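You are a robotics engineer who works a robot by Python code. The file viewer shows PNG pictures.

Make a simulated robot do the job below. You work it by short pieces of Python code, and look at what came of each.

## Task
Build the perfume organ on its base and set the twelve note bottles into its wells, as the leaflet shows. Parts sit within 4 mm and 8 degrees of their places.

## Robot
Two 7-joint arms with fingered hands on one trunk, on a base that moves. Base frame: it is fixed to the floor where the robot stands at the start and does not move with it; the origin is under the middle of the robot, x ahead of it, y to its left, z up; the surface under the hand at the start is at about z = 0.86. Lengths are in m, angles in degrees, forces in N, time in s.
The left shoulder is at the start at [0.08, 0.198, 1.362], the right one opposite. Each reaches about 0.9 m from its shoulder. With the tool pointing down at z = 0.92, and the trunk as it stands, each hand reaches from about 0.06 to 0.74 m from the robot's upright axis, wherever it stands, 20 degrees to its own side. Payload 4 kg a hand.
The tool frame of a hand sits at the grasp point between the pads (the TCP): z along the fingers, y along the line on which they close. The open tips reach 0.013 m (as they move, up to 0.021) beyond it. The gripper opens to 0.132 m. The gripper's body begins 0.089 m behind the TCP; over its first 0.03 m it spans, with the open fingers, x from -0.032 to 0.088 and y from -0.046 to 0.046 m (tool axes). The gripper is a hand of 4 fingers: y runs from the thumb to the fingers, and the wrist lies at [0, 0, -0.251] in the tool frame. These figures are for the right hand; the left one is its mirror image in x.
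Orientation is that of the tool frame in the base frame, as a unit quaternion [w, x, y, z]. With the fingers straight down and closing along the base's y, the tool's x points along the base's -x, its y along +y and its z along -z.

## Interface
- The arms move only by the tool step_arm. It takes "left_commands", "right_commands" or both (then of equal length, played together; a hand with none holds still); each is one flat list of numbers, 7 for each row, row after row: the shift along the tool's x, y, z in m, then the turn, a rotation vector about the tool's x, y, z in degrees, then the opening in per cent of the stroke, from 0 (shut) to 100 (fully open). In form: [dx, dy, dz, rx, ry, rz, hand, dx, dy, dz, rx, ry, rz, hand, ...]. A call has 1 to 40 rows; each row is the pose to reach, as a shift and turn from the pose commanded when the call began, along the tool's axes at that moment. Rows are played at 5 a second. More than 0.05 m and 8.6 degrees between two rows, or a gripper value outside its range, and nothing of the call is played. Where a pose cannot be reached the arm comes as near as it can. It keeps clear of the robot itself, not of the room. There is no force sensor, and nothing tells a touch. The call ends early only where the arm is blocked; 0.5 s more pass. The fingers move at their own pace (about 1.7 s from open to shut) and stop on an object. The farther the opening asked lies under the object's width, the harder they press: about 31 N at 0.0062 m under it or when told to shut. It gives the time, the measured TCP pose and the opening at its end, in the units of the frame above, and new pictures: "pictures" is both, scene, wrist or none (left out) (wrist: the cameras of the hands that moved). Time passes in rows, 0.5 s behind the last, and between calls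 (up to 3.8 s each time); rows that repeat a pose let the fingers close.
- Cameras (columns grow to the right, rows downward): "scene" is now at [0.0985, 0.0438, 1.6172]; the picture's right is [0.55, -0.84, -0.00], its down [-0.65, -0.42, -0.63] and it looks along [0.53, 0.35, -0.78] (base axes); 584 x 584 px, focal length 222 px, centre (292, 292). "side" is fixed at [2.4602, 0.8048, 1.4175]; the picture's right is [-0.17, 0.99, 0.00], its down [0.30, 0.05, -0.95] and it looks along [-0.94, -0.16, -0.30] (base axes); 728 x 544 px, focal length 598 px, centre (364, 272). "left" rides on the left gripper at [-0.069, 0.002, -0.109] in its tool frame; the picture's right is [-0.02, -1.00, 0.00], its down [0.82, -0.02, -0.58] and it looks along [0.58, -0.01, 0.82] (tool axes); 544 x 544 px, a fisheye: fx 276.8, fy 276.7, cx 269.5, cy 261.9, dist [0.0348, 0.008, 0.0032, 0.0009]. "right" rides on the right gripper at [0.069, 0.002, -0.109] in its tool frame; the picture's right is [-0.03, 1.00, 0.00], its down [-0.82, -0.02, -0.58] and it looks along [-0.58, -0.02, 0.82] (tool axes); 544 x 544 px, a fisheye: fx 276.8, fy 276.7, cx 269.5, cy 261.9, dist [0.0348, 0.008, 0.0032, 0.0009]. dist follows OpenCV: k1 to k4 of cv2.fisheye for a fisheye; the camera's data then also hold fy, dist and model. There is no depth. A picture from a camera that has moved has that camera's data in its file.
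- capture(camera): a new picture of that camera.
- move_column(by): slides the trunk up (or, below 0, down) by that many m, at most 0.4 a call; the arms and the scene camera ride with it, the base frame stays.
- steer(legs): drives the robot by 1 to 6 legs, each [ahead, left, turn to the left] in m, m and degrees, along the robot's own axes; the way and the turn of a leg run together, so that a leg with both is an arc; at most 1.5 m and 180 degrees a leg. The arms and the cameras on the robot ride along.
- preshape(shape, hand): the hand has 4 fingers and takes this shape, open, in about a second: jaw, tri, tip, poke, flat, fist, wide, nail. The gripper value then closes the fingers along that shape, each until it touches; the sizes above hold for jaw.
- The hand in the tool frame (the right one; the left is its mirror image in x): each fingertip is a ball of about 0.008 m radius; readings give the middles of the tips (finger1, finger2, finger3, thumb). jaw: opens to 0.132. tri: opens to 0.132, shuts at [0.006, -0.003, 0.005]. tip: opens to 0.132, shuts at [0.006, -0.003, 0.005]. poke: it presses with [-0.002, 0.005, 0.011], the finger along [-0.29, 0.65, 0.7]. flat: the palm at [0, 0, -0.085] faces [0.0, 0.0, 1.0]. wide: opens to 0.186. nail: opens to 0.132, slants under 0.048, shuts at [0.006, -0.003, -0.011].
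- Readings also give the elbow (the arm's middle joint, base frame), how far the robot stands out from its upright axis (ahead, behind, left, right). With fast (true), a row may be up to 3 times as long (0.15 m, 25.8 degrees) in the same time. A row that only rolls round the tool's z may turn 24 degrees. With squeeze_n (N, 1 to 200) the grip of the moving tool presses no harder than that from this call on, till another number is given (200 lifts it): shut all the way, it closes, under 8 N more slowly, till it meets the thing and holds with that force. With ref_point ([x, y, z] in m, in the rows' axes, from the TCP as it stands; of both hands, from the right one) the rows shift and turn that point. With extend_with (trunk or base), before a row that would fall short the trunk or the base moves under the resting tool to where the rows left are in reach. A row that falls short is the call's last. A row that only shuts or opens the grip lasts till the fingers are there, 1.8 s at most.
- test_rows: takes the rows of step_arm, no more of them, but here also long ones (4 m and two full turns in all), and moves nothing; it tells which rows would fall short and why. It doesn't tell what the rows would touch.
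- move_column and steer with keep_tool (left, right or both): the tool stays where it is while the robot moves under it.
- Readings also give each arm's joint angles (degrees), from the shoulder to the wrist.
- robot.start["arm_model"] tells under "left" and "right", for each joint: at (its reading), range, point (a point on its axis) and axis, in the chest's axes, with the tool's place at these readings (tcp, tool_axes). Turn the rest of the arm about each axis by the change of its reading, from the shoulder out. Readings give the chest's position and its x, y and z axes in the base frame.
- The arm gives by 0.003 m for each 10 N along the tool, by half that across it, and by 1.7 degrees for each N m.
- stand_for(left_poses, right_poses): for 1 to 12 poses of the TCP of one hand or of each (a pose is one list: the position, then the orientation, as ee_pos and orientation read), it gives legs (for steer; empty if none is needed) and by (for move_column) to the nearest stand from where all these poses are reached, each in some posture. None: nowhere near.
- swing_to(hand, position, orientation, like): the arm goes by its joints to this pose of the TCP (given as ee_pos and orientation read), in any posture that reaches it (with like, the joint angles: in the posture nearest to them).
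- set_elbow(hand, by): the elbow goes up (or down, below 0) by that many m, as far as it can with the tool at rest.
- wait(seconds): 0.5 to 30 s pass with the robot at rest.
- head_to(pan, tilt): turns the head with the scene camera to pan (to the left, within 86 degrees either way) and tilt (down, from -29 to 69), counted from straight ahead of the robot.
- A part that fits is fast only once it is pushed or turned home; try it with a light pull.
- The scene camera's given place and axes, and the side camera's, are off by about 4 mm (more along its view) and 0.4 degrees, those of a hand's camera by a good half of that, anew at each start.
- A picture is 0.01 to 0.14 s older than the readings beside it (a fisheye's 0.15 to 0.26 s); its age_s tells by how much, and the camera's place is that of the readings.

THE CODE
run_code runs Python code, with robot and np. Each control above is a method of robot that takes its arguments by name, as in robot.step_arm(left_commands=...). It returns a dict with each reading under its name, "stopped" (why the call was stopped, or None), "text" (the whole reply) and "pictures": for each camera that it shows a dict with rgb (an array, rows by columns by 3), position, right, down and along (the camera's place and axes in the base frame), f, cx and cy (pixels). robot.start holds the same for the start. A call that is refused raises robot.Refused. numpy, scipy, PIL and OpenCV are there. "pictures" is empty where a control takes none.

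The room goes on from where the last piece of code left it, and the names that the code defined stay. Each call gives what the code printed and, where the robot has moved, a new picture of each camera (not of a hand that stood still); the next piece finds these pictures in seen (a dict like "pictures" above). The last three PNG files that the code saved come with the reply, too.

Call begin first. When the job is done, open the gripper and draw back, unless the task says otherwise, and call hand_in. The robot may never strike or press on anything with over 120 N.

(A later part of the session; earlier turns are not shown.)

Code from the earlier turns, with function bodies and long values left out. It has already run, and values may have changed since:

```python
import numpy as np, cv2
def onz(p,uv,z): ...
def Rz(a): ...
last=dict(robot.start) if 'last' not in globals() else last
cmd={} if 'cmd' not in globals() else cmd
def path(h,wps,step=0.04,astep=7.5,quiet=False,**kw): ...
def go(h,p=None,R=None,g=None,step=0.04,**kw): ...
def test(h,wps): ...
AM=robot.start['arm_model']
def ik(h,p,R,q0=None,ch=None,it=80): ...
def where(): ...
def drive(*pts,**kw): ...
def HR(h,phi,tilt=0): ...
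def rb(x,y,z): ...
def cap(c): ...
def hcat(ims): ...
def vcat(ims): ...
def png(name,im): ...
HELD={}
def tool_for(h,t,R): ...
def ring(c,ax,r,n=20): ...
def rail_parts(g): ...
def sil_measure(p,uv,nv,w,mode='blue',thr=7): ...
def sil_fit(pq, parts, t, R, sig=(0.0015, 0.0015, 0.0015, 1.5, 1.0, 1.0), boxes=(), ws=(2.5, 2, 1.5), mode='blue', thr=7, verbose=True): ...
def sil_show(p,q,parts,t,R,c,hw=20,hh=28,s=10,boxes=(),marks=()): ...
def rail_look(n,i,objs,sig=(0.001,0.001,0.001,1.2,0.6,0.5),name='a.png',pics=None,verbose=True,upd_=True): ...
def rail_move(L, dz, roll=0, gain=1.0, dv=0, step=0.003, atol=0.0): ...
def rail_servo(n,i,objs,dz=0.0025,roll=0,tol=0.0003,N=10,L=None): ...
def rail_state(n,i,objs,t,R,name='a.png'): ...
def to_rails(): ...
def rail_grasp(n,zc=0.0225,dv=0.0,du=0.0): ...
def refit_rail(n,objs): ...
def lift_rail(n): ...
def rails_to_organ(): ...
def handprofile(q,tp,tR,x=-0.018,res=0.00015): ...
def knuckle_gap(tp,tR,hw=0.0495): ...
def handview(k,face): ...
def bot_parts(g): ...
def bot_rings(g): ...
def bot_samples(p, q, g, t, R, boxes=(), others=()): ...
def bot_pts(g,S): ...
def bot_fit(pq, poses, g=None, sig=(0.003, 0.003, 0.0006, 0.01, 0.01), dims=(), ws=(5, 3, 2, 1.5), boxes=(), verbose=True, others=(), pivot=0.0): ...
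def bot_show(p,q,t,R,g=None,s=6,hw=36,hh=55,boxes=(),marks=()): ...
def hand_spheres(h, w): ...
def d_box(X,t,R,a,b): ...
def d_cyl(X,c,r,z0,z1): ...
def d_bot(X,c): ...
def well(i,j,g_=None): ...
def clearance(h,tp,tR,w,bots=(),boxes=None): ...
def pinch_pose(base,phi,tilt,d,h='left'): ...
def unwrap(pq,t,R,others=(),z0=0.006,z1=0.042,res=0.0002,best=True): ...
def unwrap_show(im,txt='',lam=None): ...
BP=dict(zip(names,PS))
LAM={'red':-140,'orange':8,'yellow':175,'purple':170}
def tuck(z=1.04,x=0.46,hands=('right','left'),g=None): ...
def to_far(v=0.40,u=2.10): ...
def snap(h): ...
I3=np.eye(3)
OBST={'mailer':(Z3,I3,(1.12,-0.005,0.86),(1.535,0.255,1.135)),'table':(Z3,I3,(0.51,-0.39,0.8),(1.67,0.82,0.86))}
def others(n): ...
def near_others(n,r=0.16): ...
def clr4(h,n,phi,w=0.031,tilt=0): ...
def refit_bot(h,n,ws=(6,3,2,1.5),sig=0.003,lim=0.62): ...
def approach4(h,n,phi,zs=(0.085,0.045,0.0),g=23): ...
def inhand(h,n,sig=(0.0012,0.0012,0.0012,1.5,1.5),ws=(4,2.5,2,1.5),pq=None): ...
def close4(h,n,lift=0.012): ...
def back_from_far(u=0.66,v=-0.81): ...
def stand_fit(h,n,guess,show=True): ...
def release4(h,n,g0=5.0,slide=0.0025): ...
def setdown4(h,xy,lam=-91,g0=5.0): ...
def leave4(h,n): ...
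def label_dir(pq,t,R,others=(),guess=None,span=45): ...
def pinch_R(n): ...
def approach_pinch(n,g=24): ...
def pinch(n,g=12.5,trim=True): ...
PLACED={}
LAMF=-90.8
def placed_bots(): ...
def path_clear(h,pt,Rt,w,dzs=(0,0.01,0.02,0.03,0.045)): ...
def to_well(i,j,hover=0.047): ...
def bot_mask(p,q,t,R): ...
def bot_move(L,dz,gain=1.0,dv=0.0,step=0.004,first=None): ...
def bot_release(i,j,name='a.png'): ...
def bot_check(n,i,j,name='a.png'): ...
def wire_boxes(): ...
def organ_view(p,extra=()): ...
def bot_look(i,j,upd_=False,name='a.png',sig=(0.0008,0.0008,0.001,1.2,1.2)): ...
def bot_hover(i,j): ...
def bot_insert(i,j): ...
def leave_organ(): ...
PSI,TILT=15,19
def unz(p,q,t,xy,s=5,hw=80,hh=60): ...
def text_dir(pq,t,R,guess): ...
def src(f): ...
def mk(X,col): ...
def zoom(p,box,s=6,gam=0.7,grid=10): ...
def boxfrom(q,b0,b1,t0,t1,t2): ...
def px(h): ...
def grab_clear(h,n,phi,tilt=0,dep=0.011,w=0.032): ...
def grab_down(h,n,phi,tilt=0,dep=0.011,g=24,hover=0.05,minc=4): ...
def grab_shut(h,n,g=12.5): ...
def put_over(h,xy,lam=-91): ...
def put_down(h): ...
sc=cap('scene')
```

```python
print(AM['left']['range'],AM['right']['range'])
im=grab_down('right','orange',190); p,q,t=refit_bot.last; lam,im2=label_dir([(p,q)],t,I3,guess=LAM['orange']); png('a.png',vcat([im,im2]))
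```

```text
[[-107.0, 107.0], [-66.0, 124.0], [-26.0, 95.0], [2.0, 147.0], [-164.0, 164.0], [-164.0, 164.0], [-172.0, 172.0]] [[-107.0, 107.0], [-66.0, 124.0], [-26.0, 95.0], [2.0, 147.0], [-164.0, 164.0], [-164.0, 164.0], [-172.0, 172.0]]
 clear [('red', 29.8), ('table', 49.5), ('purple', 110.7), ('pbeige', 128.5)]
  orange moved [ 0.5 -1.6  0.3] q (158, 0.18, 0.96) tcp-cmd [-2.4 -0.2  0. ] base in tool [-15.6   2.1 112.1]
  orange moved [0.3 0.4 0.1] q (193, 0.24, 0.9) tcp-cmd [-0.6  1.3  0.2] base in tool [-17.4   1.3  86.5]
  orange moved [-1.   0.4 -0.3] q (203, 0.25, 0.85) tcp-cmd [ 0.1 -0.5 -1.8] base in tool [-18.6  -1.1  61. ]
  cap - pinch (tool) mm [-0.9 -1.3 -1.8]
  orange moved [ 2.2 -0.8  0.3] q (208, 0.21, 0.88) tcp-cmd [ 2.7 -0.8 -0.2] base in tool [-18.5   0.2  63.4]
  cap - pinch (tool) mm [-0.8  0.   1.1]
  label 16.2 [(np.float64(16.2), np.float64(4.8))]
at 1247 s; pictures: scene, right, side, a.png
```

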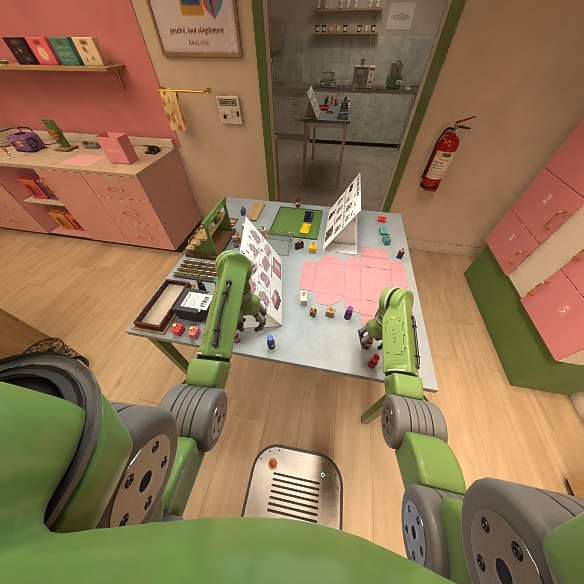

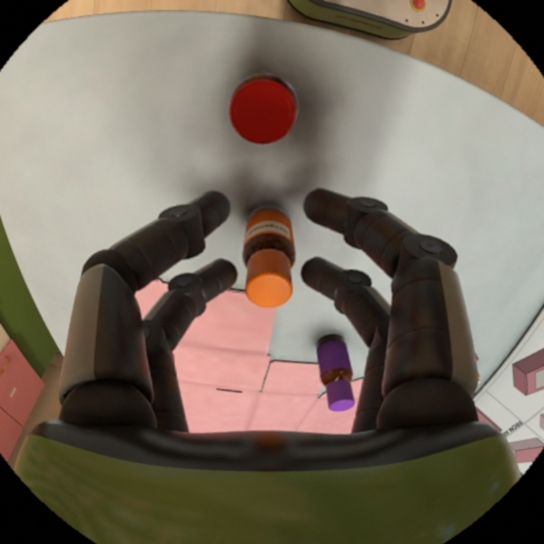

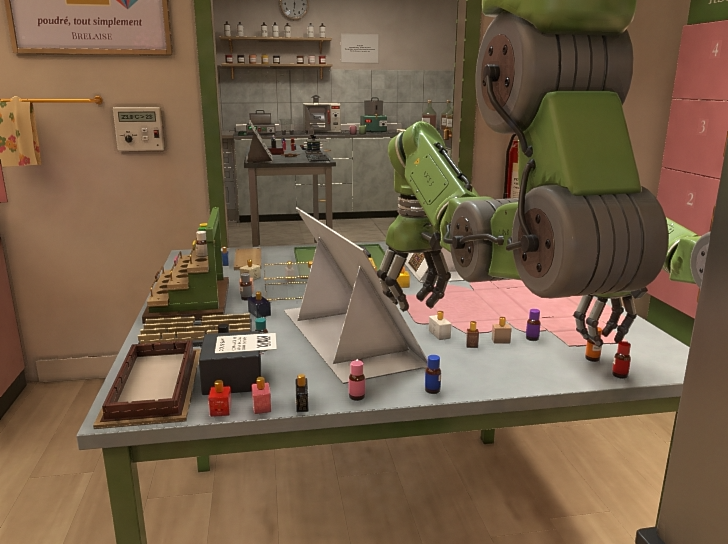

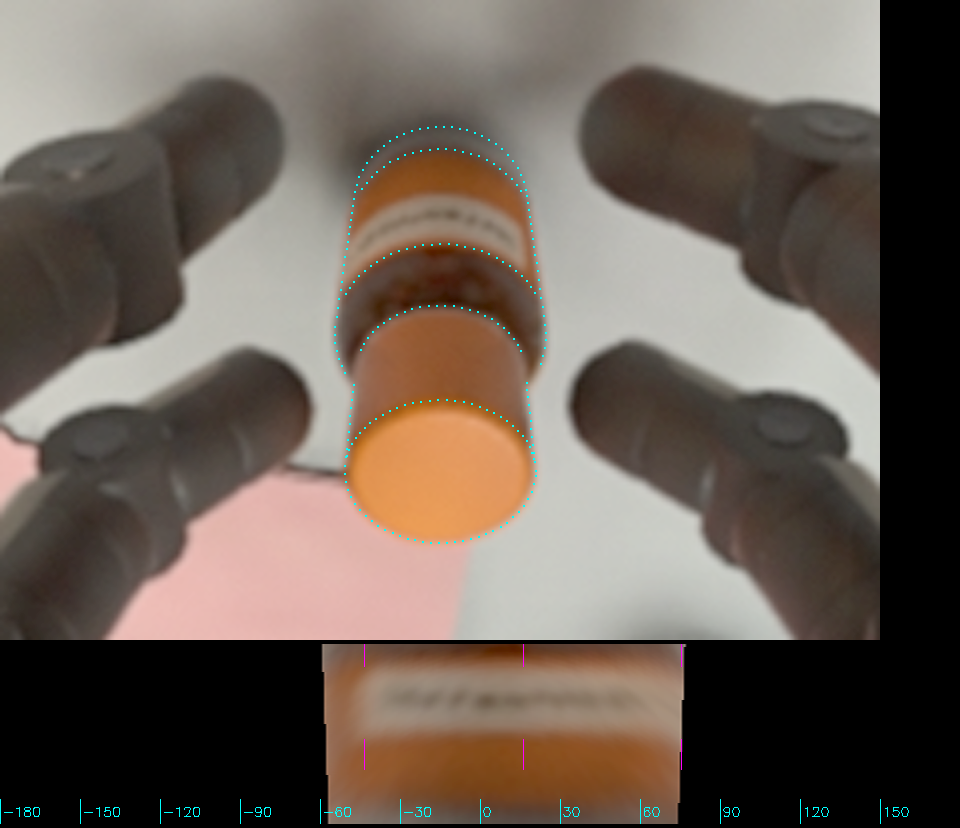

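```python
LAM['orange']=16.2
im=grab_shut('right','orange')
p0=cmd['right'][0]; path('right',[(p0+[0,0,0.03],None,None,0.012),(np.r_[p0[:2],1.04],None,None,0.025),(rb(0.46,-0.27,1.04),HR('right',180,0),None,0.03)],quiet=True)
go('left',rb(0.46,0.16,1.04),quiet=True)
drive((2.10,0.62,180),(2.04,0.62,180))
im2=inhand('right','orange'); png('a.png',hcat([im,im2]))
for phi in (240,260,275):
    pt,Rt=pinch_pose(BP['purple'][0],phi,0,0.011,'left'); print(phi); test('left',[(pt+[0,0,0.06],Rt),(pt,Rt)])
```

```text
orange in tool [-17.9  -0.1  63.9] axis [-0.5  0.3] world tilt [-0.2 -0.5] q (139, 0.21, 0.84) w 0.017
robot [   2.1      0.614 -180.2  ] out [0.519, 0.275, 0.275, 0.327]
robot [   2.04     0.618 -180.3  ] out [0.525, 0.275, 0.275, 0.327]
  orange in tool [-17.3  -0.6  63.5] axis [-1.5  0.7] world tilt [-1.6 -0.6] q (132, 0.32, 0.76) w 0.0166
240
every row is in reach
left fingertips at the last pose, as now bent (base frame): [[1.144, 1.013, 0.921], [1.138, 0.977, 0.921], [1.184, 0.969, 0.921], [1.191, 1.004, 0.92]]
260
every row is in reach
left fingertips at the last pose, as now bent (base frame): [[1.131, 1.004, 0.921], [1.139, 0.969, 0.921], [1.184, 0.977, 0.921], [1.179, 1.013, 0.921]]
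275
every row is in reach
left fingertips at the last pose, as now bent (base frame): [[1.124, 0.996, 0.921], [1.14, 0.963, 0.921], [1.182, 0.983, 0.921], [1.168, 1.016, 0.921]]
at 1264 s; pictures: scene, right, left, side, a.png
```

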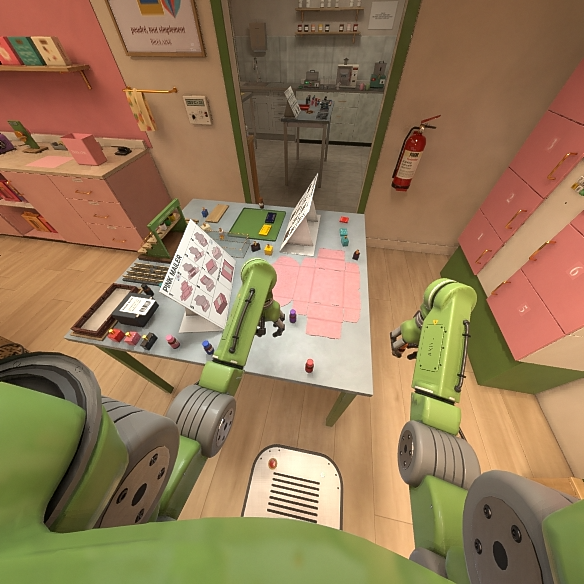

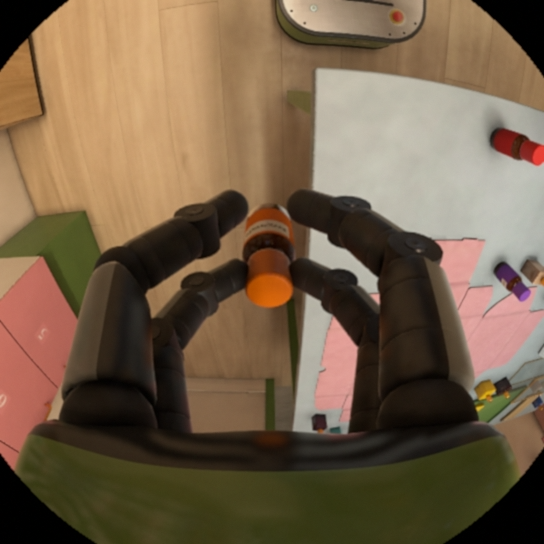

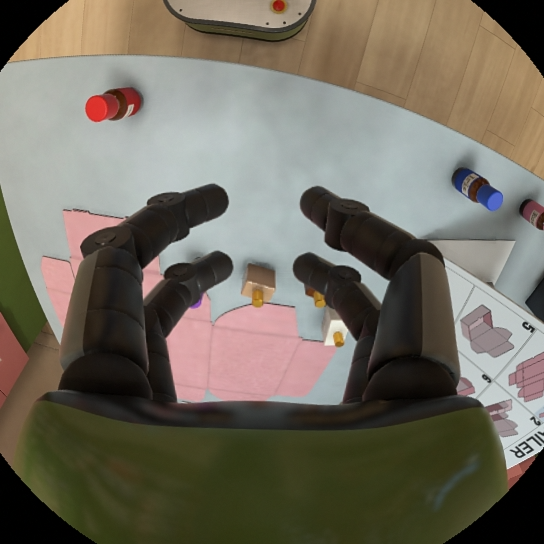

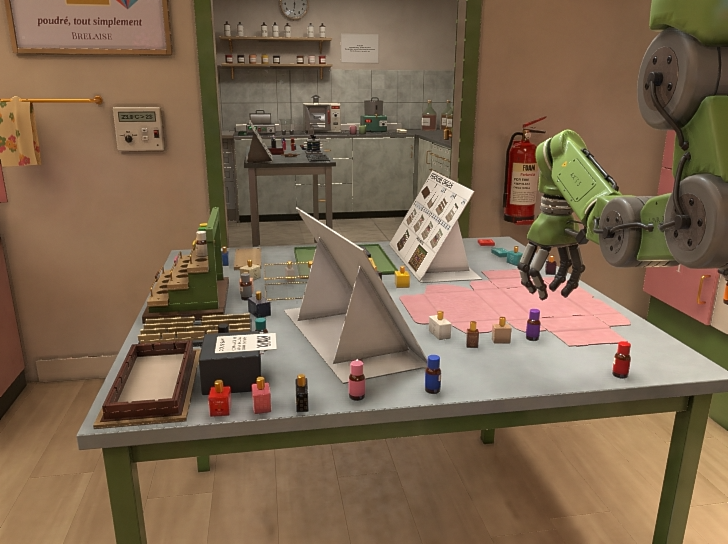

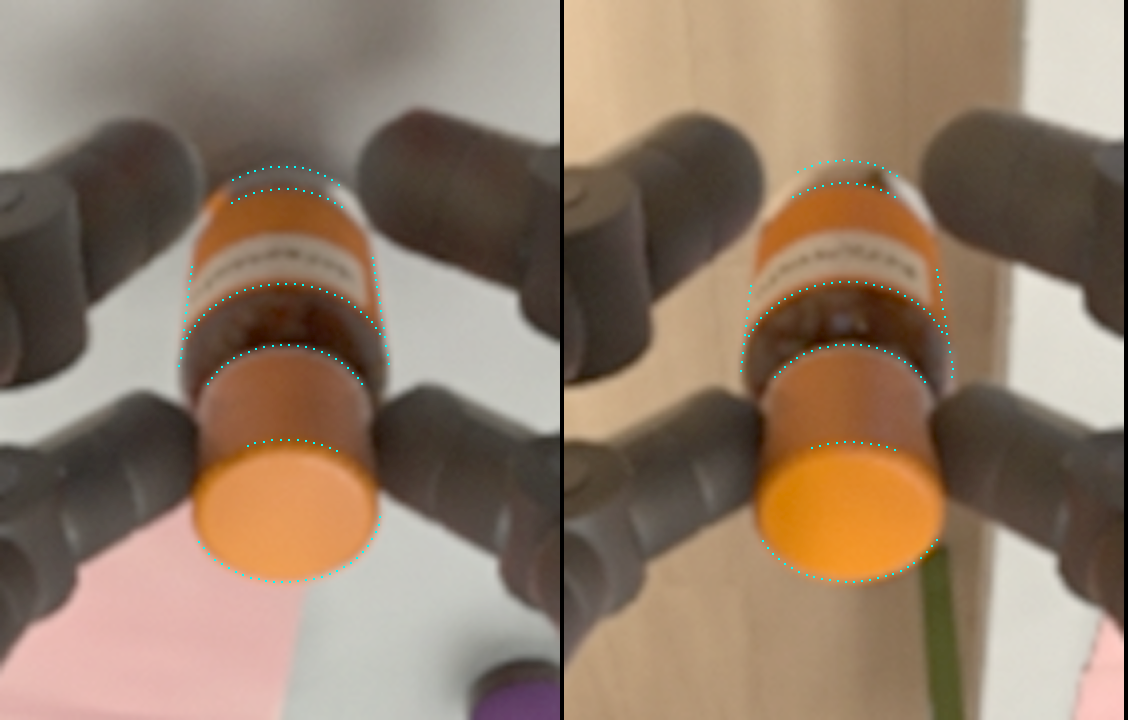

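```python
pt,Rt=pinch_pose(BP['purple'][0],260,0,0.011,'left'); go('left',np.r_[pt[:2],1.03],Rt,quiet=True)
im=grab_down('left','purple',260); p,q,t=refit_bot.last; lam,im2=label_dir([(p,q)],t,I3,guess=LAM['purple']); png('a.png',vcat([im,im2])); print(np.round(last['left_joint angles']))
```

```text
clear [('pbeige', 38.8), ('table', 49.8), ('orange', 71.4), ('pbrown', 108.1)]
  purple moved [ 1.5 -0.8 -0. ] q (169, 0.27, 0.83) tcp-cmd [2.9 1.  3.6] base in tool [ 19.6   0.2 116.1]
  purple moved [0.9 1.8 0.1] q (198, 0.27, 0.92) tcp-cmd [ 2.6  0.9 -0.2] base in tool [17.4  2.  86.2]
  purple moved [-1.2 -0.6  0.6] q (222, 0.34, 0.82) tcp-cmd [-3.2 -0.6  0.1] base in tool [17.7 -2.  61.9]
  cap - pinch (tool) mm [-0.4 -1.9  0.3]
  purple moved [ 1.6 -0.3  0.3] q (220, 0.35, 0.79) tcp-cmd [-1.9 -0.7 -0.1] base in tool [18.  -0.9 61.8]
  cap - pinch (tool) mm [ 0.  -0.9 -0.1]
  label 148.4 [(np.float64(148.4), np.float64(17.0))]
[ -12.   26.   43.   16.   32. -104.   34.]
at 1272 s; pictures: scene, left, side, a.png
```

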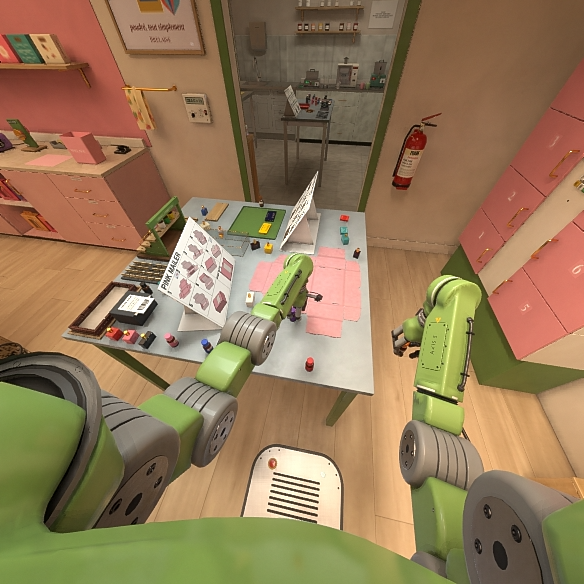

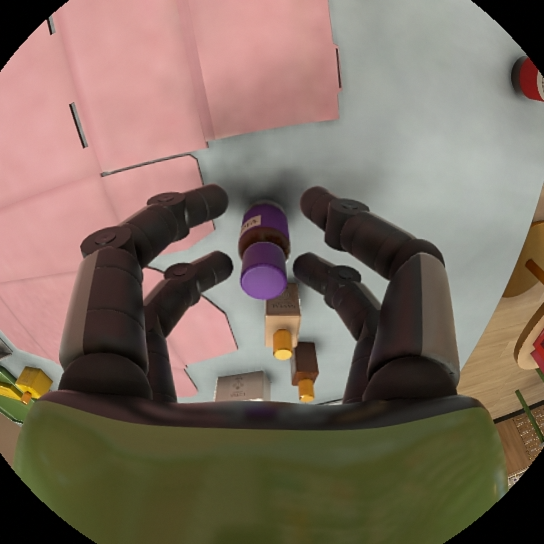

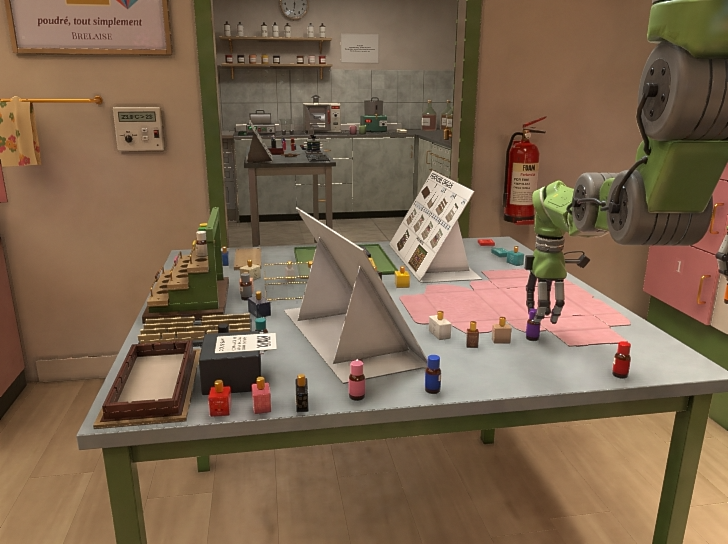

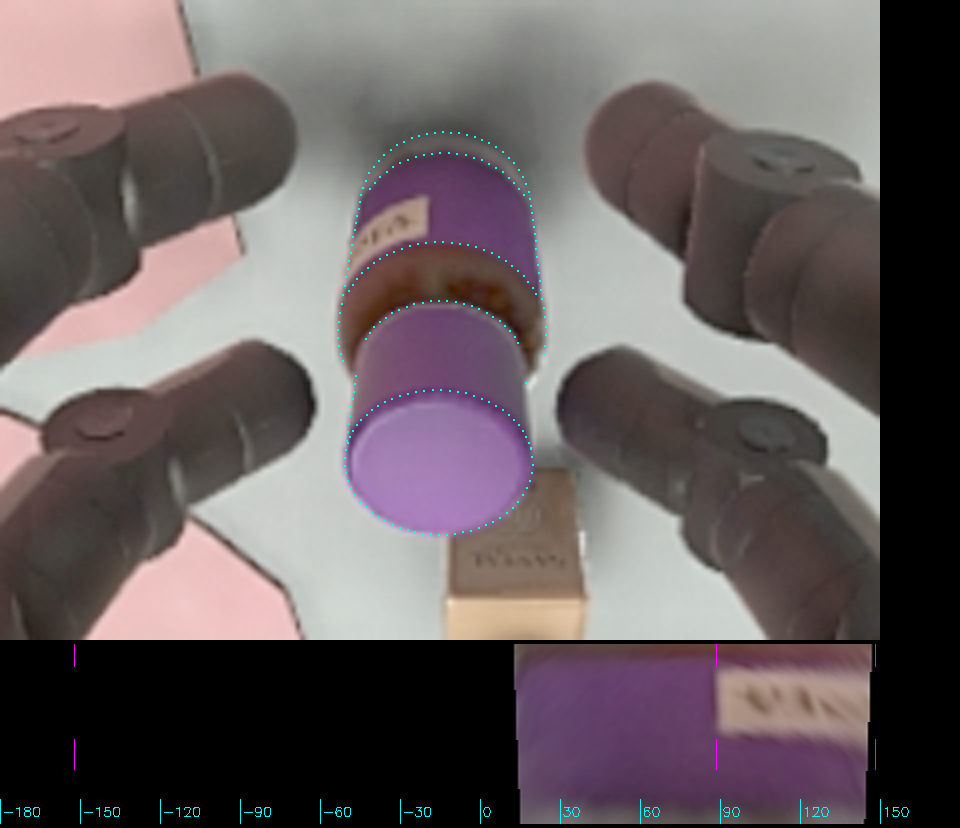

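```python
LAM['purple']=148.4
im=grab_shut('left','purple')
p0=cmd['left'][0]; path('left',[(p0+[0,0,0.03],None,None,0.012),(np.r_[p0[:2],1.04],None,None,0.025)],quiet=True)
tuck(); drive((2.10,0.62,180),(2.10,0.40,180))
i1=inhand('right','orange'); i2=inhand('left','purple')
back_from_far()
i3=inhand('right','orange'); i4=inhand('left','purple'); png('a.png',hcat([i3,i4]))
```

```text
purple in tool [18.1 -0.1 61.8] axis [-0.2 -0.3] world tilt [0.3 0.2] q (136, 0.32, 0.82) w 0.0159
robot [   2.102    0.627 -180.1  ] out [0.516, 0.275, 0.291, 0.276]
robot [   2.098    0.403 -180.3  ] out [0.523, 0.275, 0.292, 0.275]
  orange in tool [-18.4  -0.5  63.7] axis [-0.5  0.9] world tilt [-0.4 -0.7] q (137, 0.27, 0.85) w 0.0164
  purple in tool [18.  -0.6 61.8] axis [0.1 0.5] world tilt [-0.5  0.2] q (137, 0.3, 0.71) w 0.0153
robot [  2.085   0.255 110.4  ] out [0.522, 0.275, 0.292, 0.275]
robot [ 2.057 -0.547 99.8  ] out [0.522, 0.275, 0.292, 0.275]
robot [ 2.021 -0.816 99.7  ] out [0.52, 0.275, 0.292, 0.275]
robot [ 1.455 -0.883 88.9  ] out [0.522, 0.275, 0.292, 0.275]
robot [ 0.644 -0.865 89.5  ] out [0.522, 0.275, 0.292, 0.275]
robot [ 0.665 -0.809 89.5  ] out [0.521, 0.275, 0.292, 0.275]
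  orange in tool [-18.3   0.1  63.5] axis [-1.5 -0.4] world tilt [0.7 1.1] q (140, 0.3, 0.79) w 0.0169
  purple in tool [18.8 -0.4 61.7] axis [-0.7 -0.1] world tilt [-0.2 -0.4] q (136, 0.22, 0.88) w 0.0151
at 1362 s; pictures: scene, right, left, side, a.png
```

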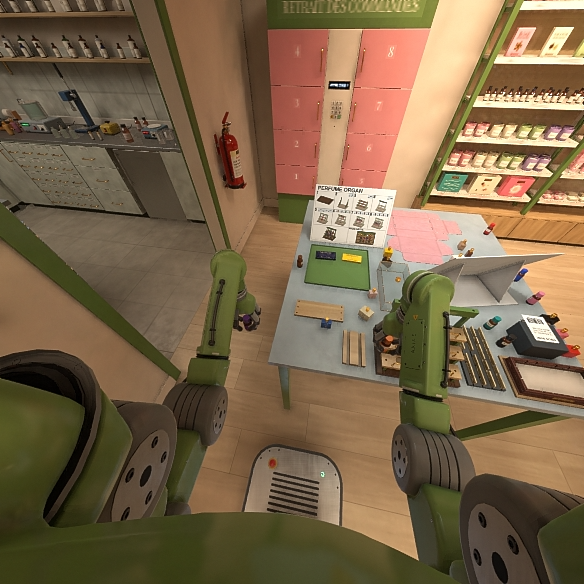

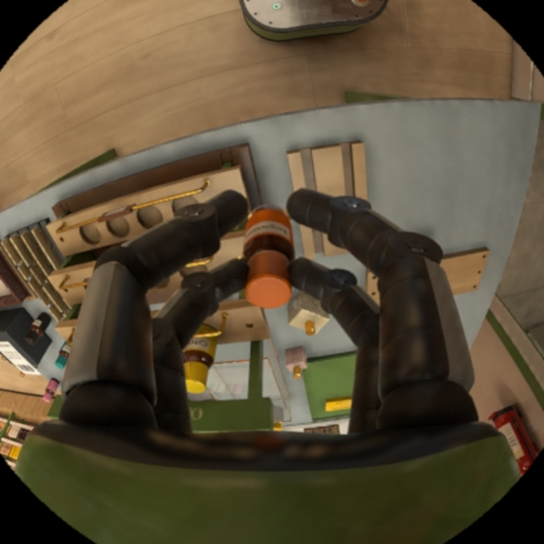

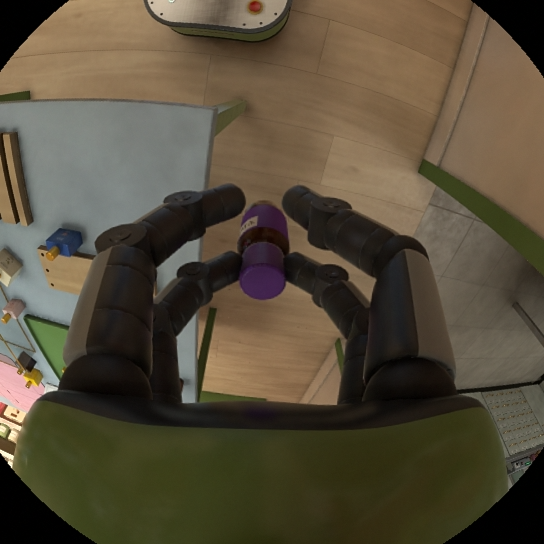

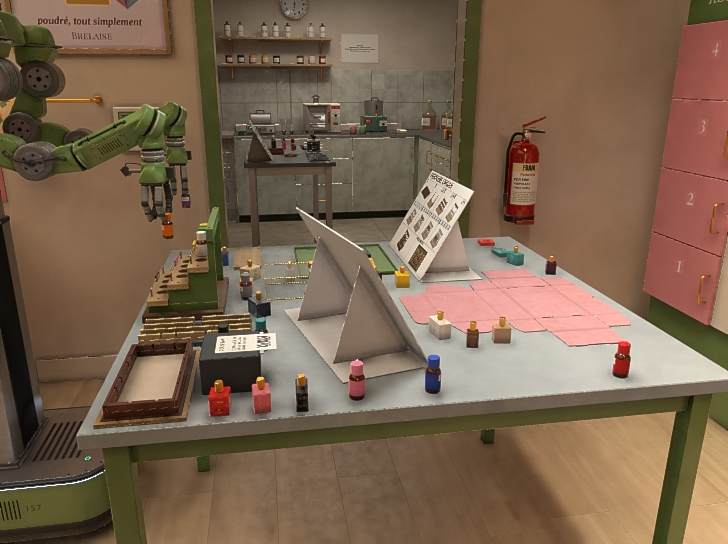

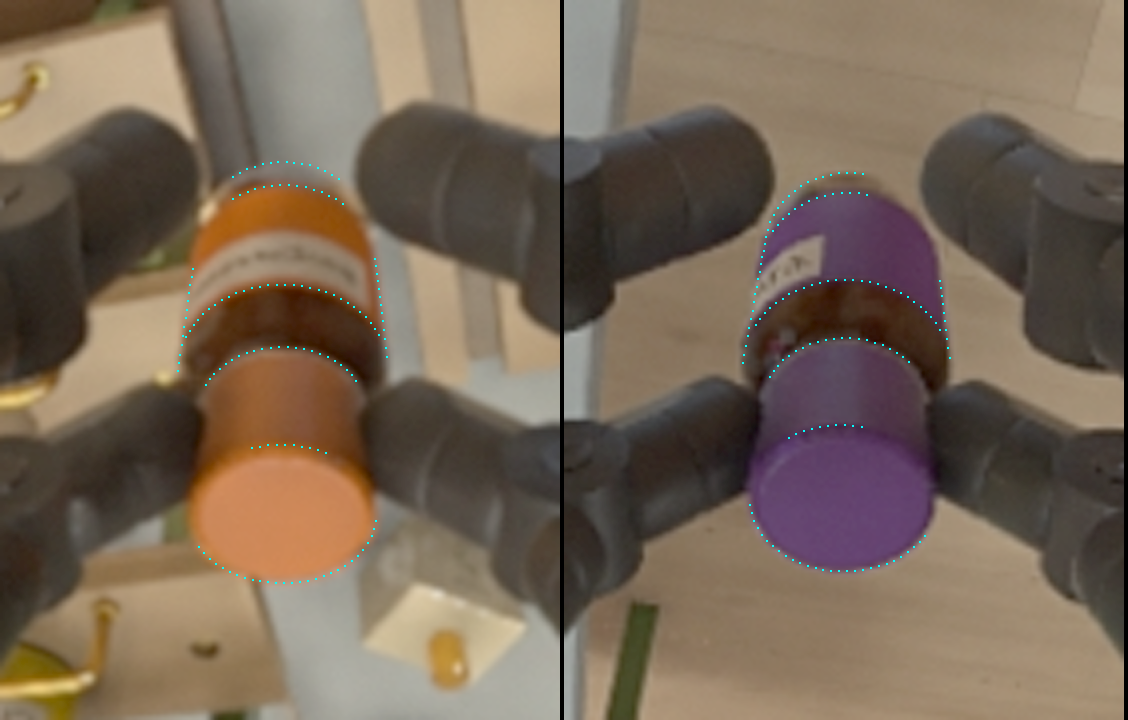

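```python
def put_both(slots={'right':(0.715,-0.31),'left':(0.615,-0.31)},lam={'right':-91,'left':-91}):
    ims=[]
    for h in('right','left'):
        if h not in HELD: continue
        put_over(h,slots[h],lam[h]); ims.append(put_down(h)); p0=cmd[h][0]
        path(h,[(p0+[0,0,0.03],None,None,0.015),(np.r_[p0[:2],1.04],None,None,0.03)],quiet=True); tuck(hands=(h,))
    png('a.png',hcat(ims))
put_both()
```

```text
orange clear [('rack', 37.8), ('table', 49.6), ('pblue', 92.7)]
  orange in tool [-18.4   0.   63.8] axis [-1.8  0.1] world tilt [-0.7  0.4] q (141, 0.3, 0.82) w 0.0168
  in-hand height change mm -0.3
  orange moved [-0.4  0.3  0.1] q (202, 0.31, 0.84) tcp-cmd [-0.5 -1.6 -3.6] base in tool [-19.7   0.4  88.1]
purple clear [('table', 48.9), ('orange', 71.1), ('pblue', 101.2)]
  purple in tool [18.   0.  61.6] axis [ 0.1 -0.3] world tilt [0.7 0.6] q (133, 0.2, 0.89) w 0.0154
  in-hand height change mm 0.7
  purple moved [-1.2 -1.2  0.2] q (192, 0.21, 0.88) tcp-cmd [-1.  -1.1 -1.4] base in tool [17.5  0.2 88.6]
at 1390 s; pictures: scene, right, left, side, a.png
```

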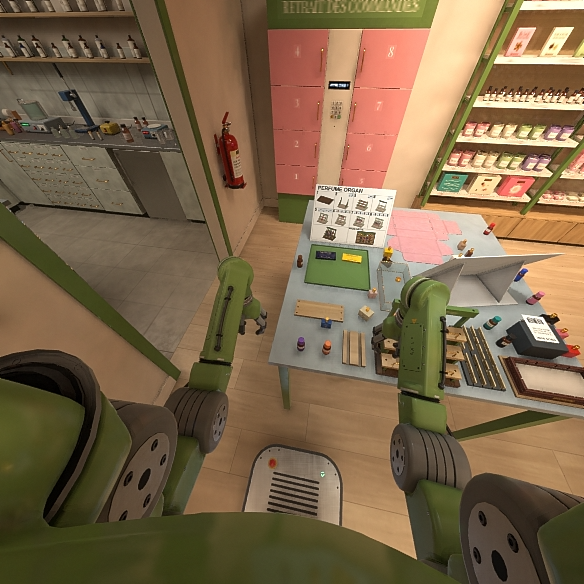

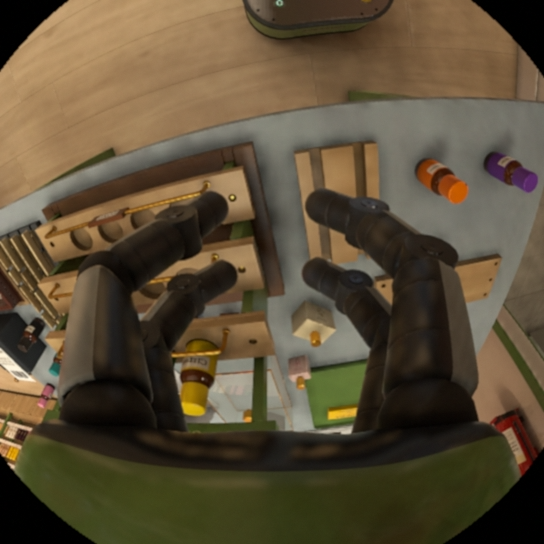

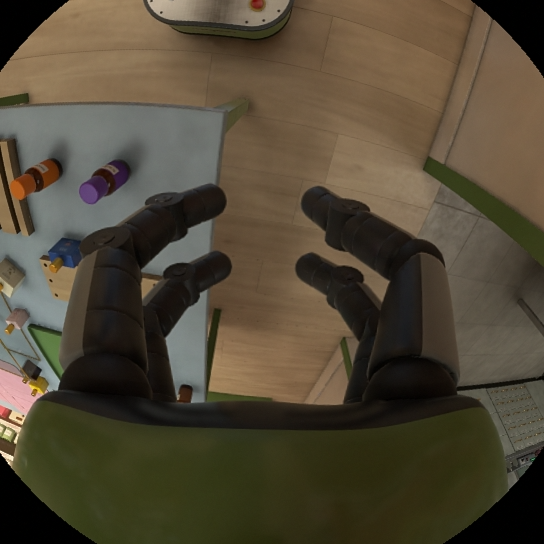

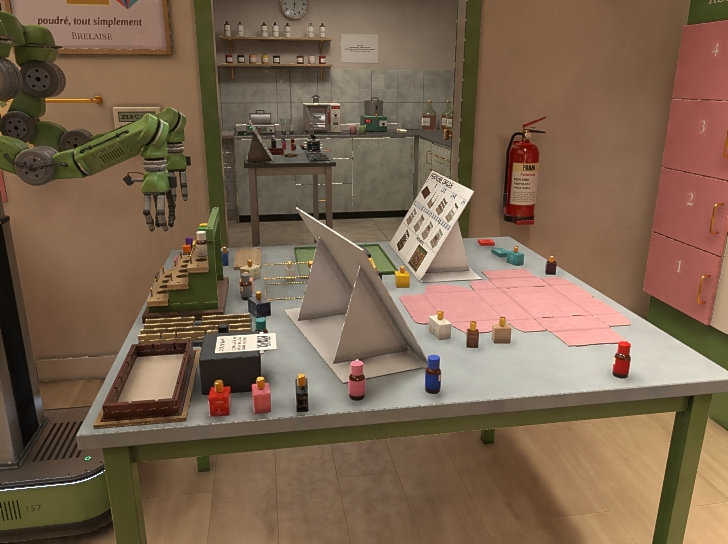

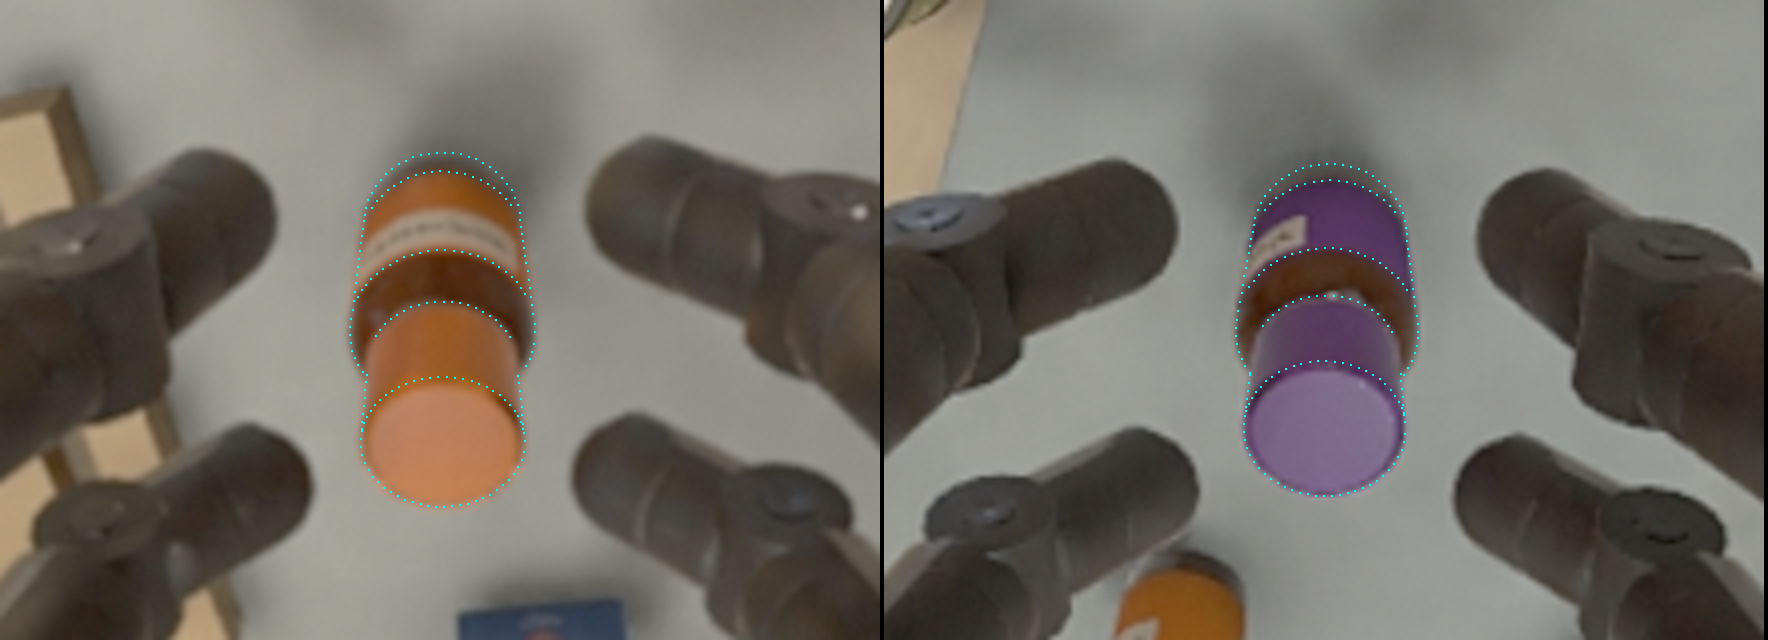

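```python
def to_placing():
    drive((0.66,-0.86,90),(1.03,-0.85,90)); go('right',rb(0.45,-0.32,1.04),quiet=True)
to_placing()
im=approach_pinch('orange'); im2=pinch('orange'); png('b.png',hcat([im,im2]))
L=bot_hover(3,3)
```

```text
robot [ 0.659 -0.862 90.3  ] out [0.515, 0.275, 0.284, 0.287]
robot [ 1.03  -0.849 89.7  ] out [0.521, 0.275, 0.286, 0.285]
 clear [('rack', 23.7), ('table', 40.9), ('purple', 50.1)]
  orange moved [-0.8  0.7 -0.4] q (197, 0.27, 0.86) tcp-cmd [ 1.3  0.5 -0.3] base in tool [-17.4  -1.7 109.7]
  label -91.3 [(np.float64(-91.3), np.float64(7.4))]
  orange moved [0.1 1.4 0.3] q (226, 0.25, 0.87) tcp-cmd [2.2 0.7 2.1] base in tool [-8.2 -1.4 85. ]
  orange moved [ 0.2 -1.3 -0. ] q (255, 0.23, 0.87) tcp-cmd [-1.4 -0.2  0.3] base in tool [-3.1  1.3 62. ]
  cap - pinch (tool) mm [-1.4  1.2 -0.2]
  orange moved [-1.4  0.2  0.6] q (255, 0.3, 0.87) tcp-cmd [-3.5  0.5  0.5] base in tool [-2.6  1.1 61.5]
  cap - pinch (tool) mm [-1.2  1.  -0.1]
  label -90.7 [(np.float64(-90.7), np.float64(7.5))]
  orange in tool [-0.9  0.  61.8] axis [16.9 -0.6] world tilt [ 0.  -1.8] q (149, 0.26, 0.91) w 0.0168
  tips [[-18.0, 16.0, 5.0], [18.0, 17.0, 6.0], [18.0, -17.0, 6.0], [-18.0, -16.0, 5.0]]
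 path clear [('white', 4.1), ('crest', 4.7), ('panel_R', 9.2), ('rail_yellow', 10.4)]
  base-well [ -1.9 -16.9  46.7] fit [ -1.9 -16.6  46.7] tilt [ 0.1 -0.4] | tcp-cmd [-2.1 -2.2  0.8] (754, 0.26) (141, 0.23, 0.89) [('crest', 25.6), ('white', 35.8)]
  base-well [ 1.1 -1.9 34.4] fit [ 1.8 -1.2 34.6] tilt [-0.3 -0.8] | tcp-cmd [ 1.1 -1.3  0.4] (753, 0.3) (141, 0.25, 0.87) [('crest', 8.2), ('white', 23.5)]
  base-well [ 0.1 -0.4 12. ] fit [ 0.1 -0.3 12.4] tilt [-0.2 -0.3] | tcp-cmd [-0.2  0.2 -0.4] (797, 0.31) (110, 0.26, 0.9) [('crest', 5.4), ('white', 8.7)]
at 1417 s; pictures: scene, right, left, side, b.png, a.png
```

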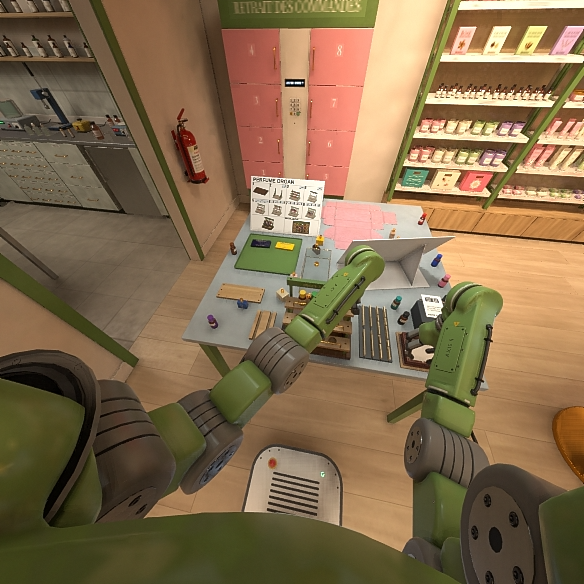

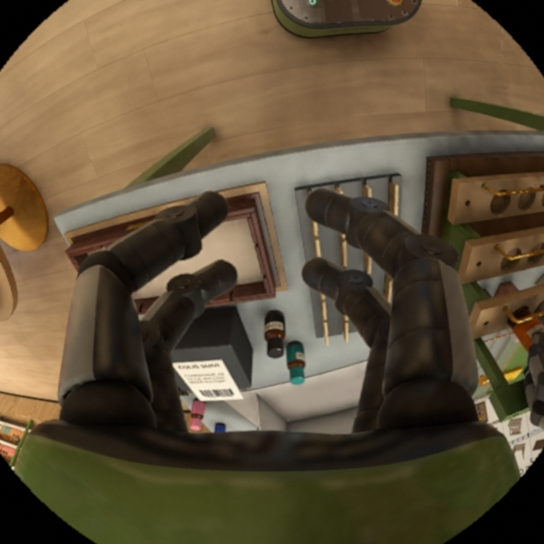

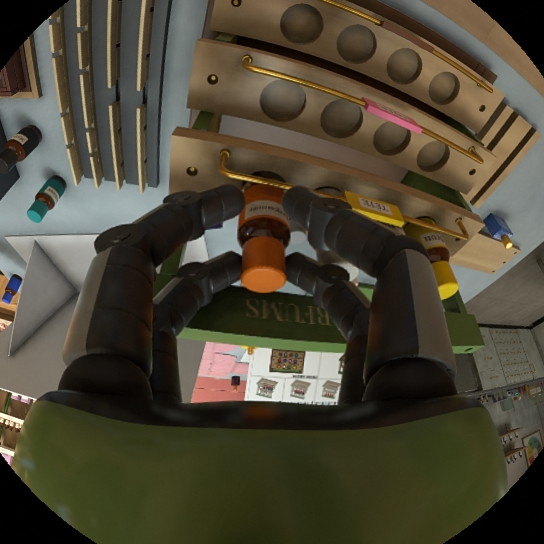

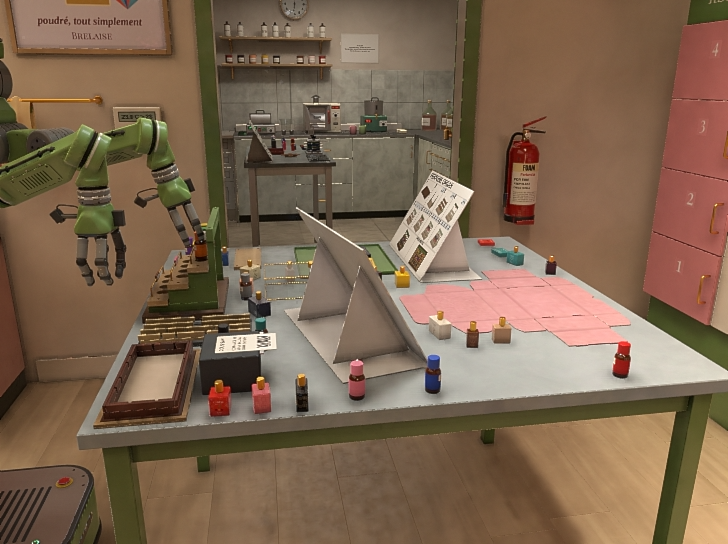

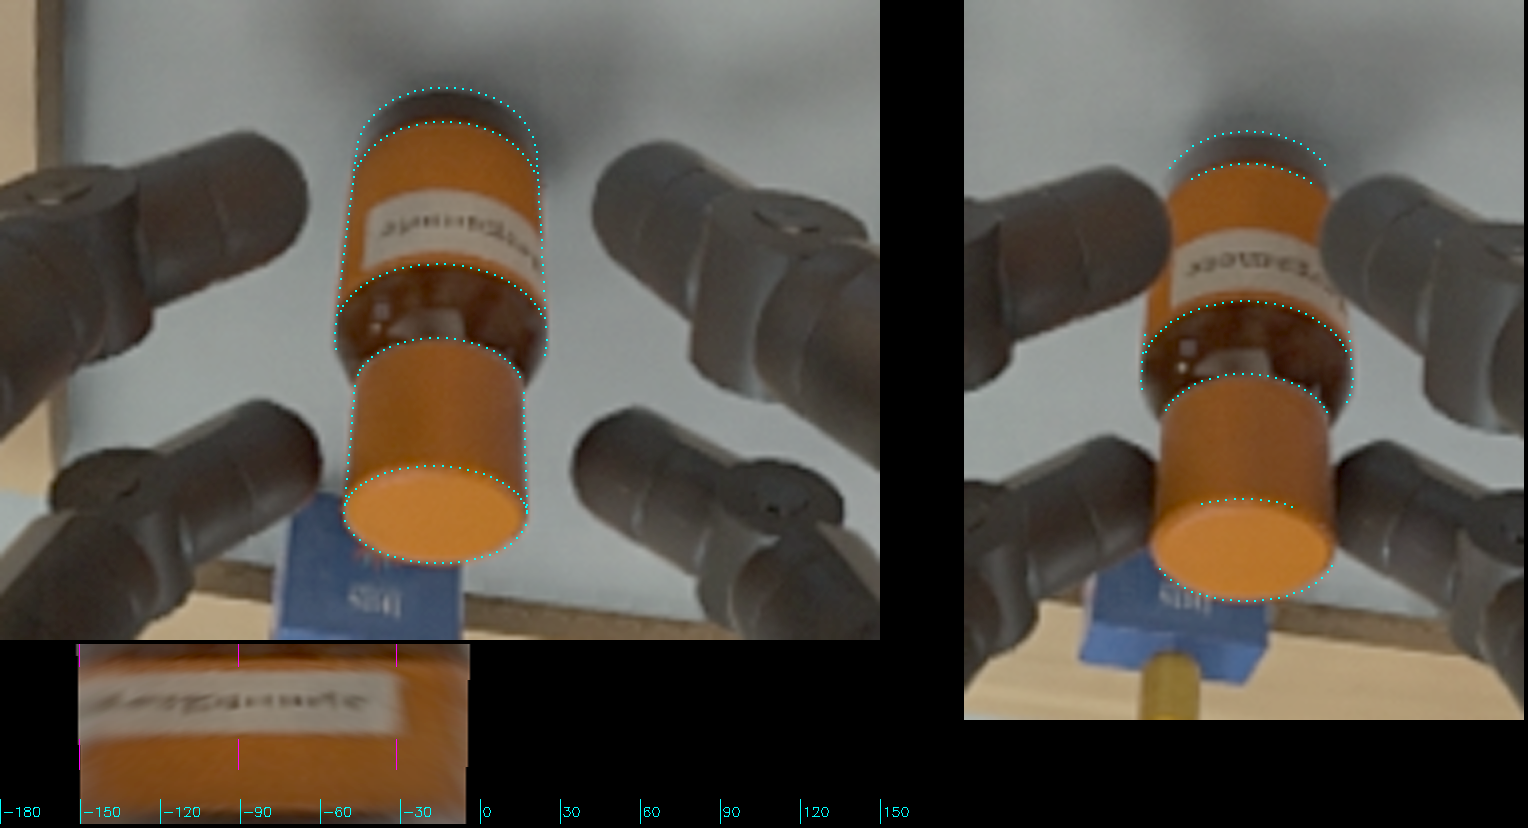

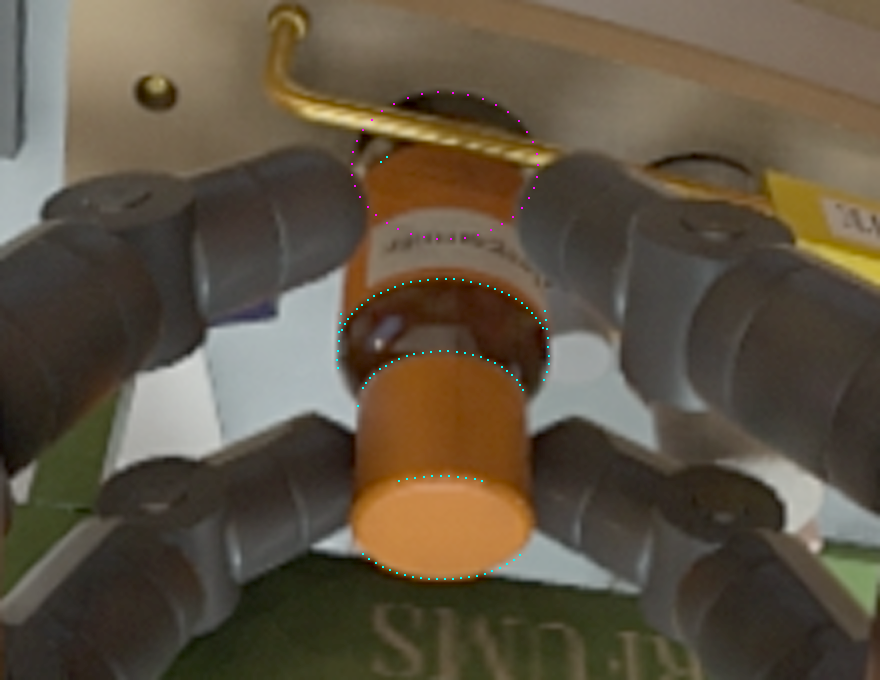

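```python
def retreat_clear(i,j):
    p0,R0=tool_for('left',well(i,j)+[0,0,0.001],Rz(LAMF)); fr=-Rz(LAMF+180+PSI)[:,0]; B={m:BP[m][0] for m in PLACED}; out=[]
    for p_,w in((p0,0.0265),(p0-0.016*R0[:,2],0.0265),(p0-0.030*R0[:,2]+0.02*fr,0.066)): out.append(list(clearance('left',p_,R0,w,B,OBST).items())[:2])
    print(' retreat',out); return min(o[0][1] for o in out)
assert retreat_clear(3,3)>0.5
L=bot_insert(3,3); im=bot_release(3,3)
```

```text
retreat [[('white', 1.5), ('crest', 4.1)], [('crest', 8.3), ('white', 8.5)], [('white', 25.7), ('crest', 26.8)]]
  base-well [-0.3 -0.3  3.4] fit [-0.2 -0.1  3.2] tilt [-0.  -0.1] | tcp-cmd [-0.3 -0.2 -0.6] (819, 0.34) (109, 0.17, 0.88) [('white', 5.2), ('crest', 5.5)]
  base-well [0.2 0.1 0.4] fit [0.5 0.3 0.6] tilt [-0.2 -0.3] | tcp-cmd [ 0.2 -0.   1.1] (823, 0.35) (111, 0.2, 0.95) [('white', 4.5), ('crest', 5.4)]
  orange placed: off mm [ 1.2 -0.9  0.1] tilt [-0.6  1.4] (174, 0.22, 0.86)
  label -88.3 [(np.float64(-88.3), np.float64(2.4))]
at 1426 s; pictures: scene, left, side, a.png
```

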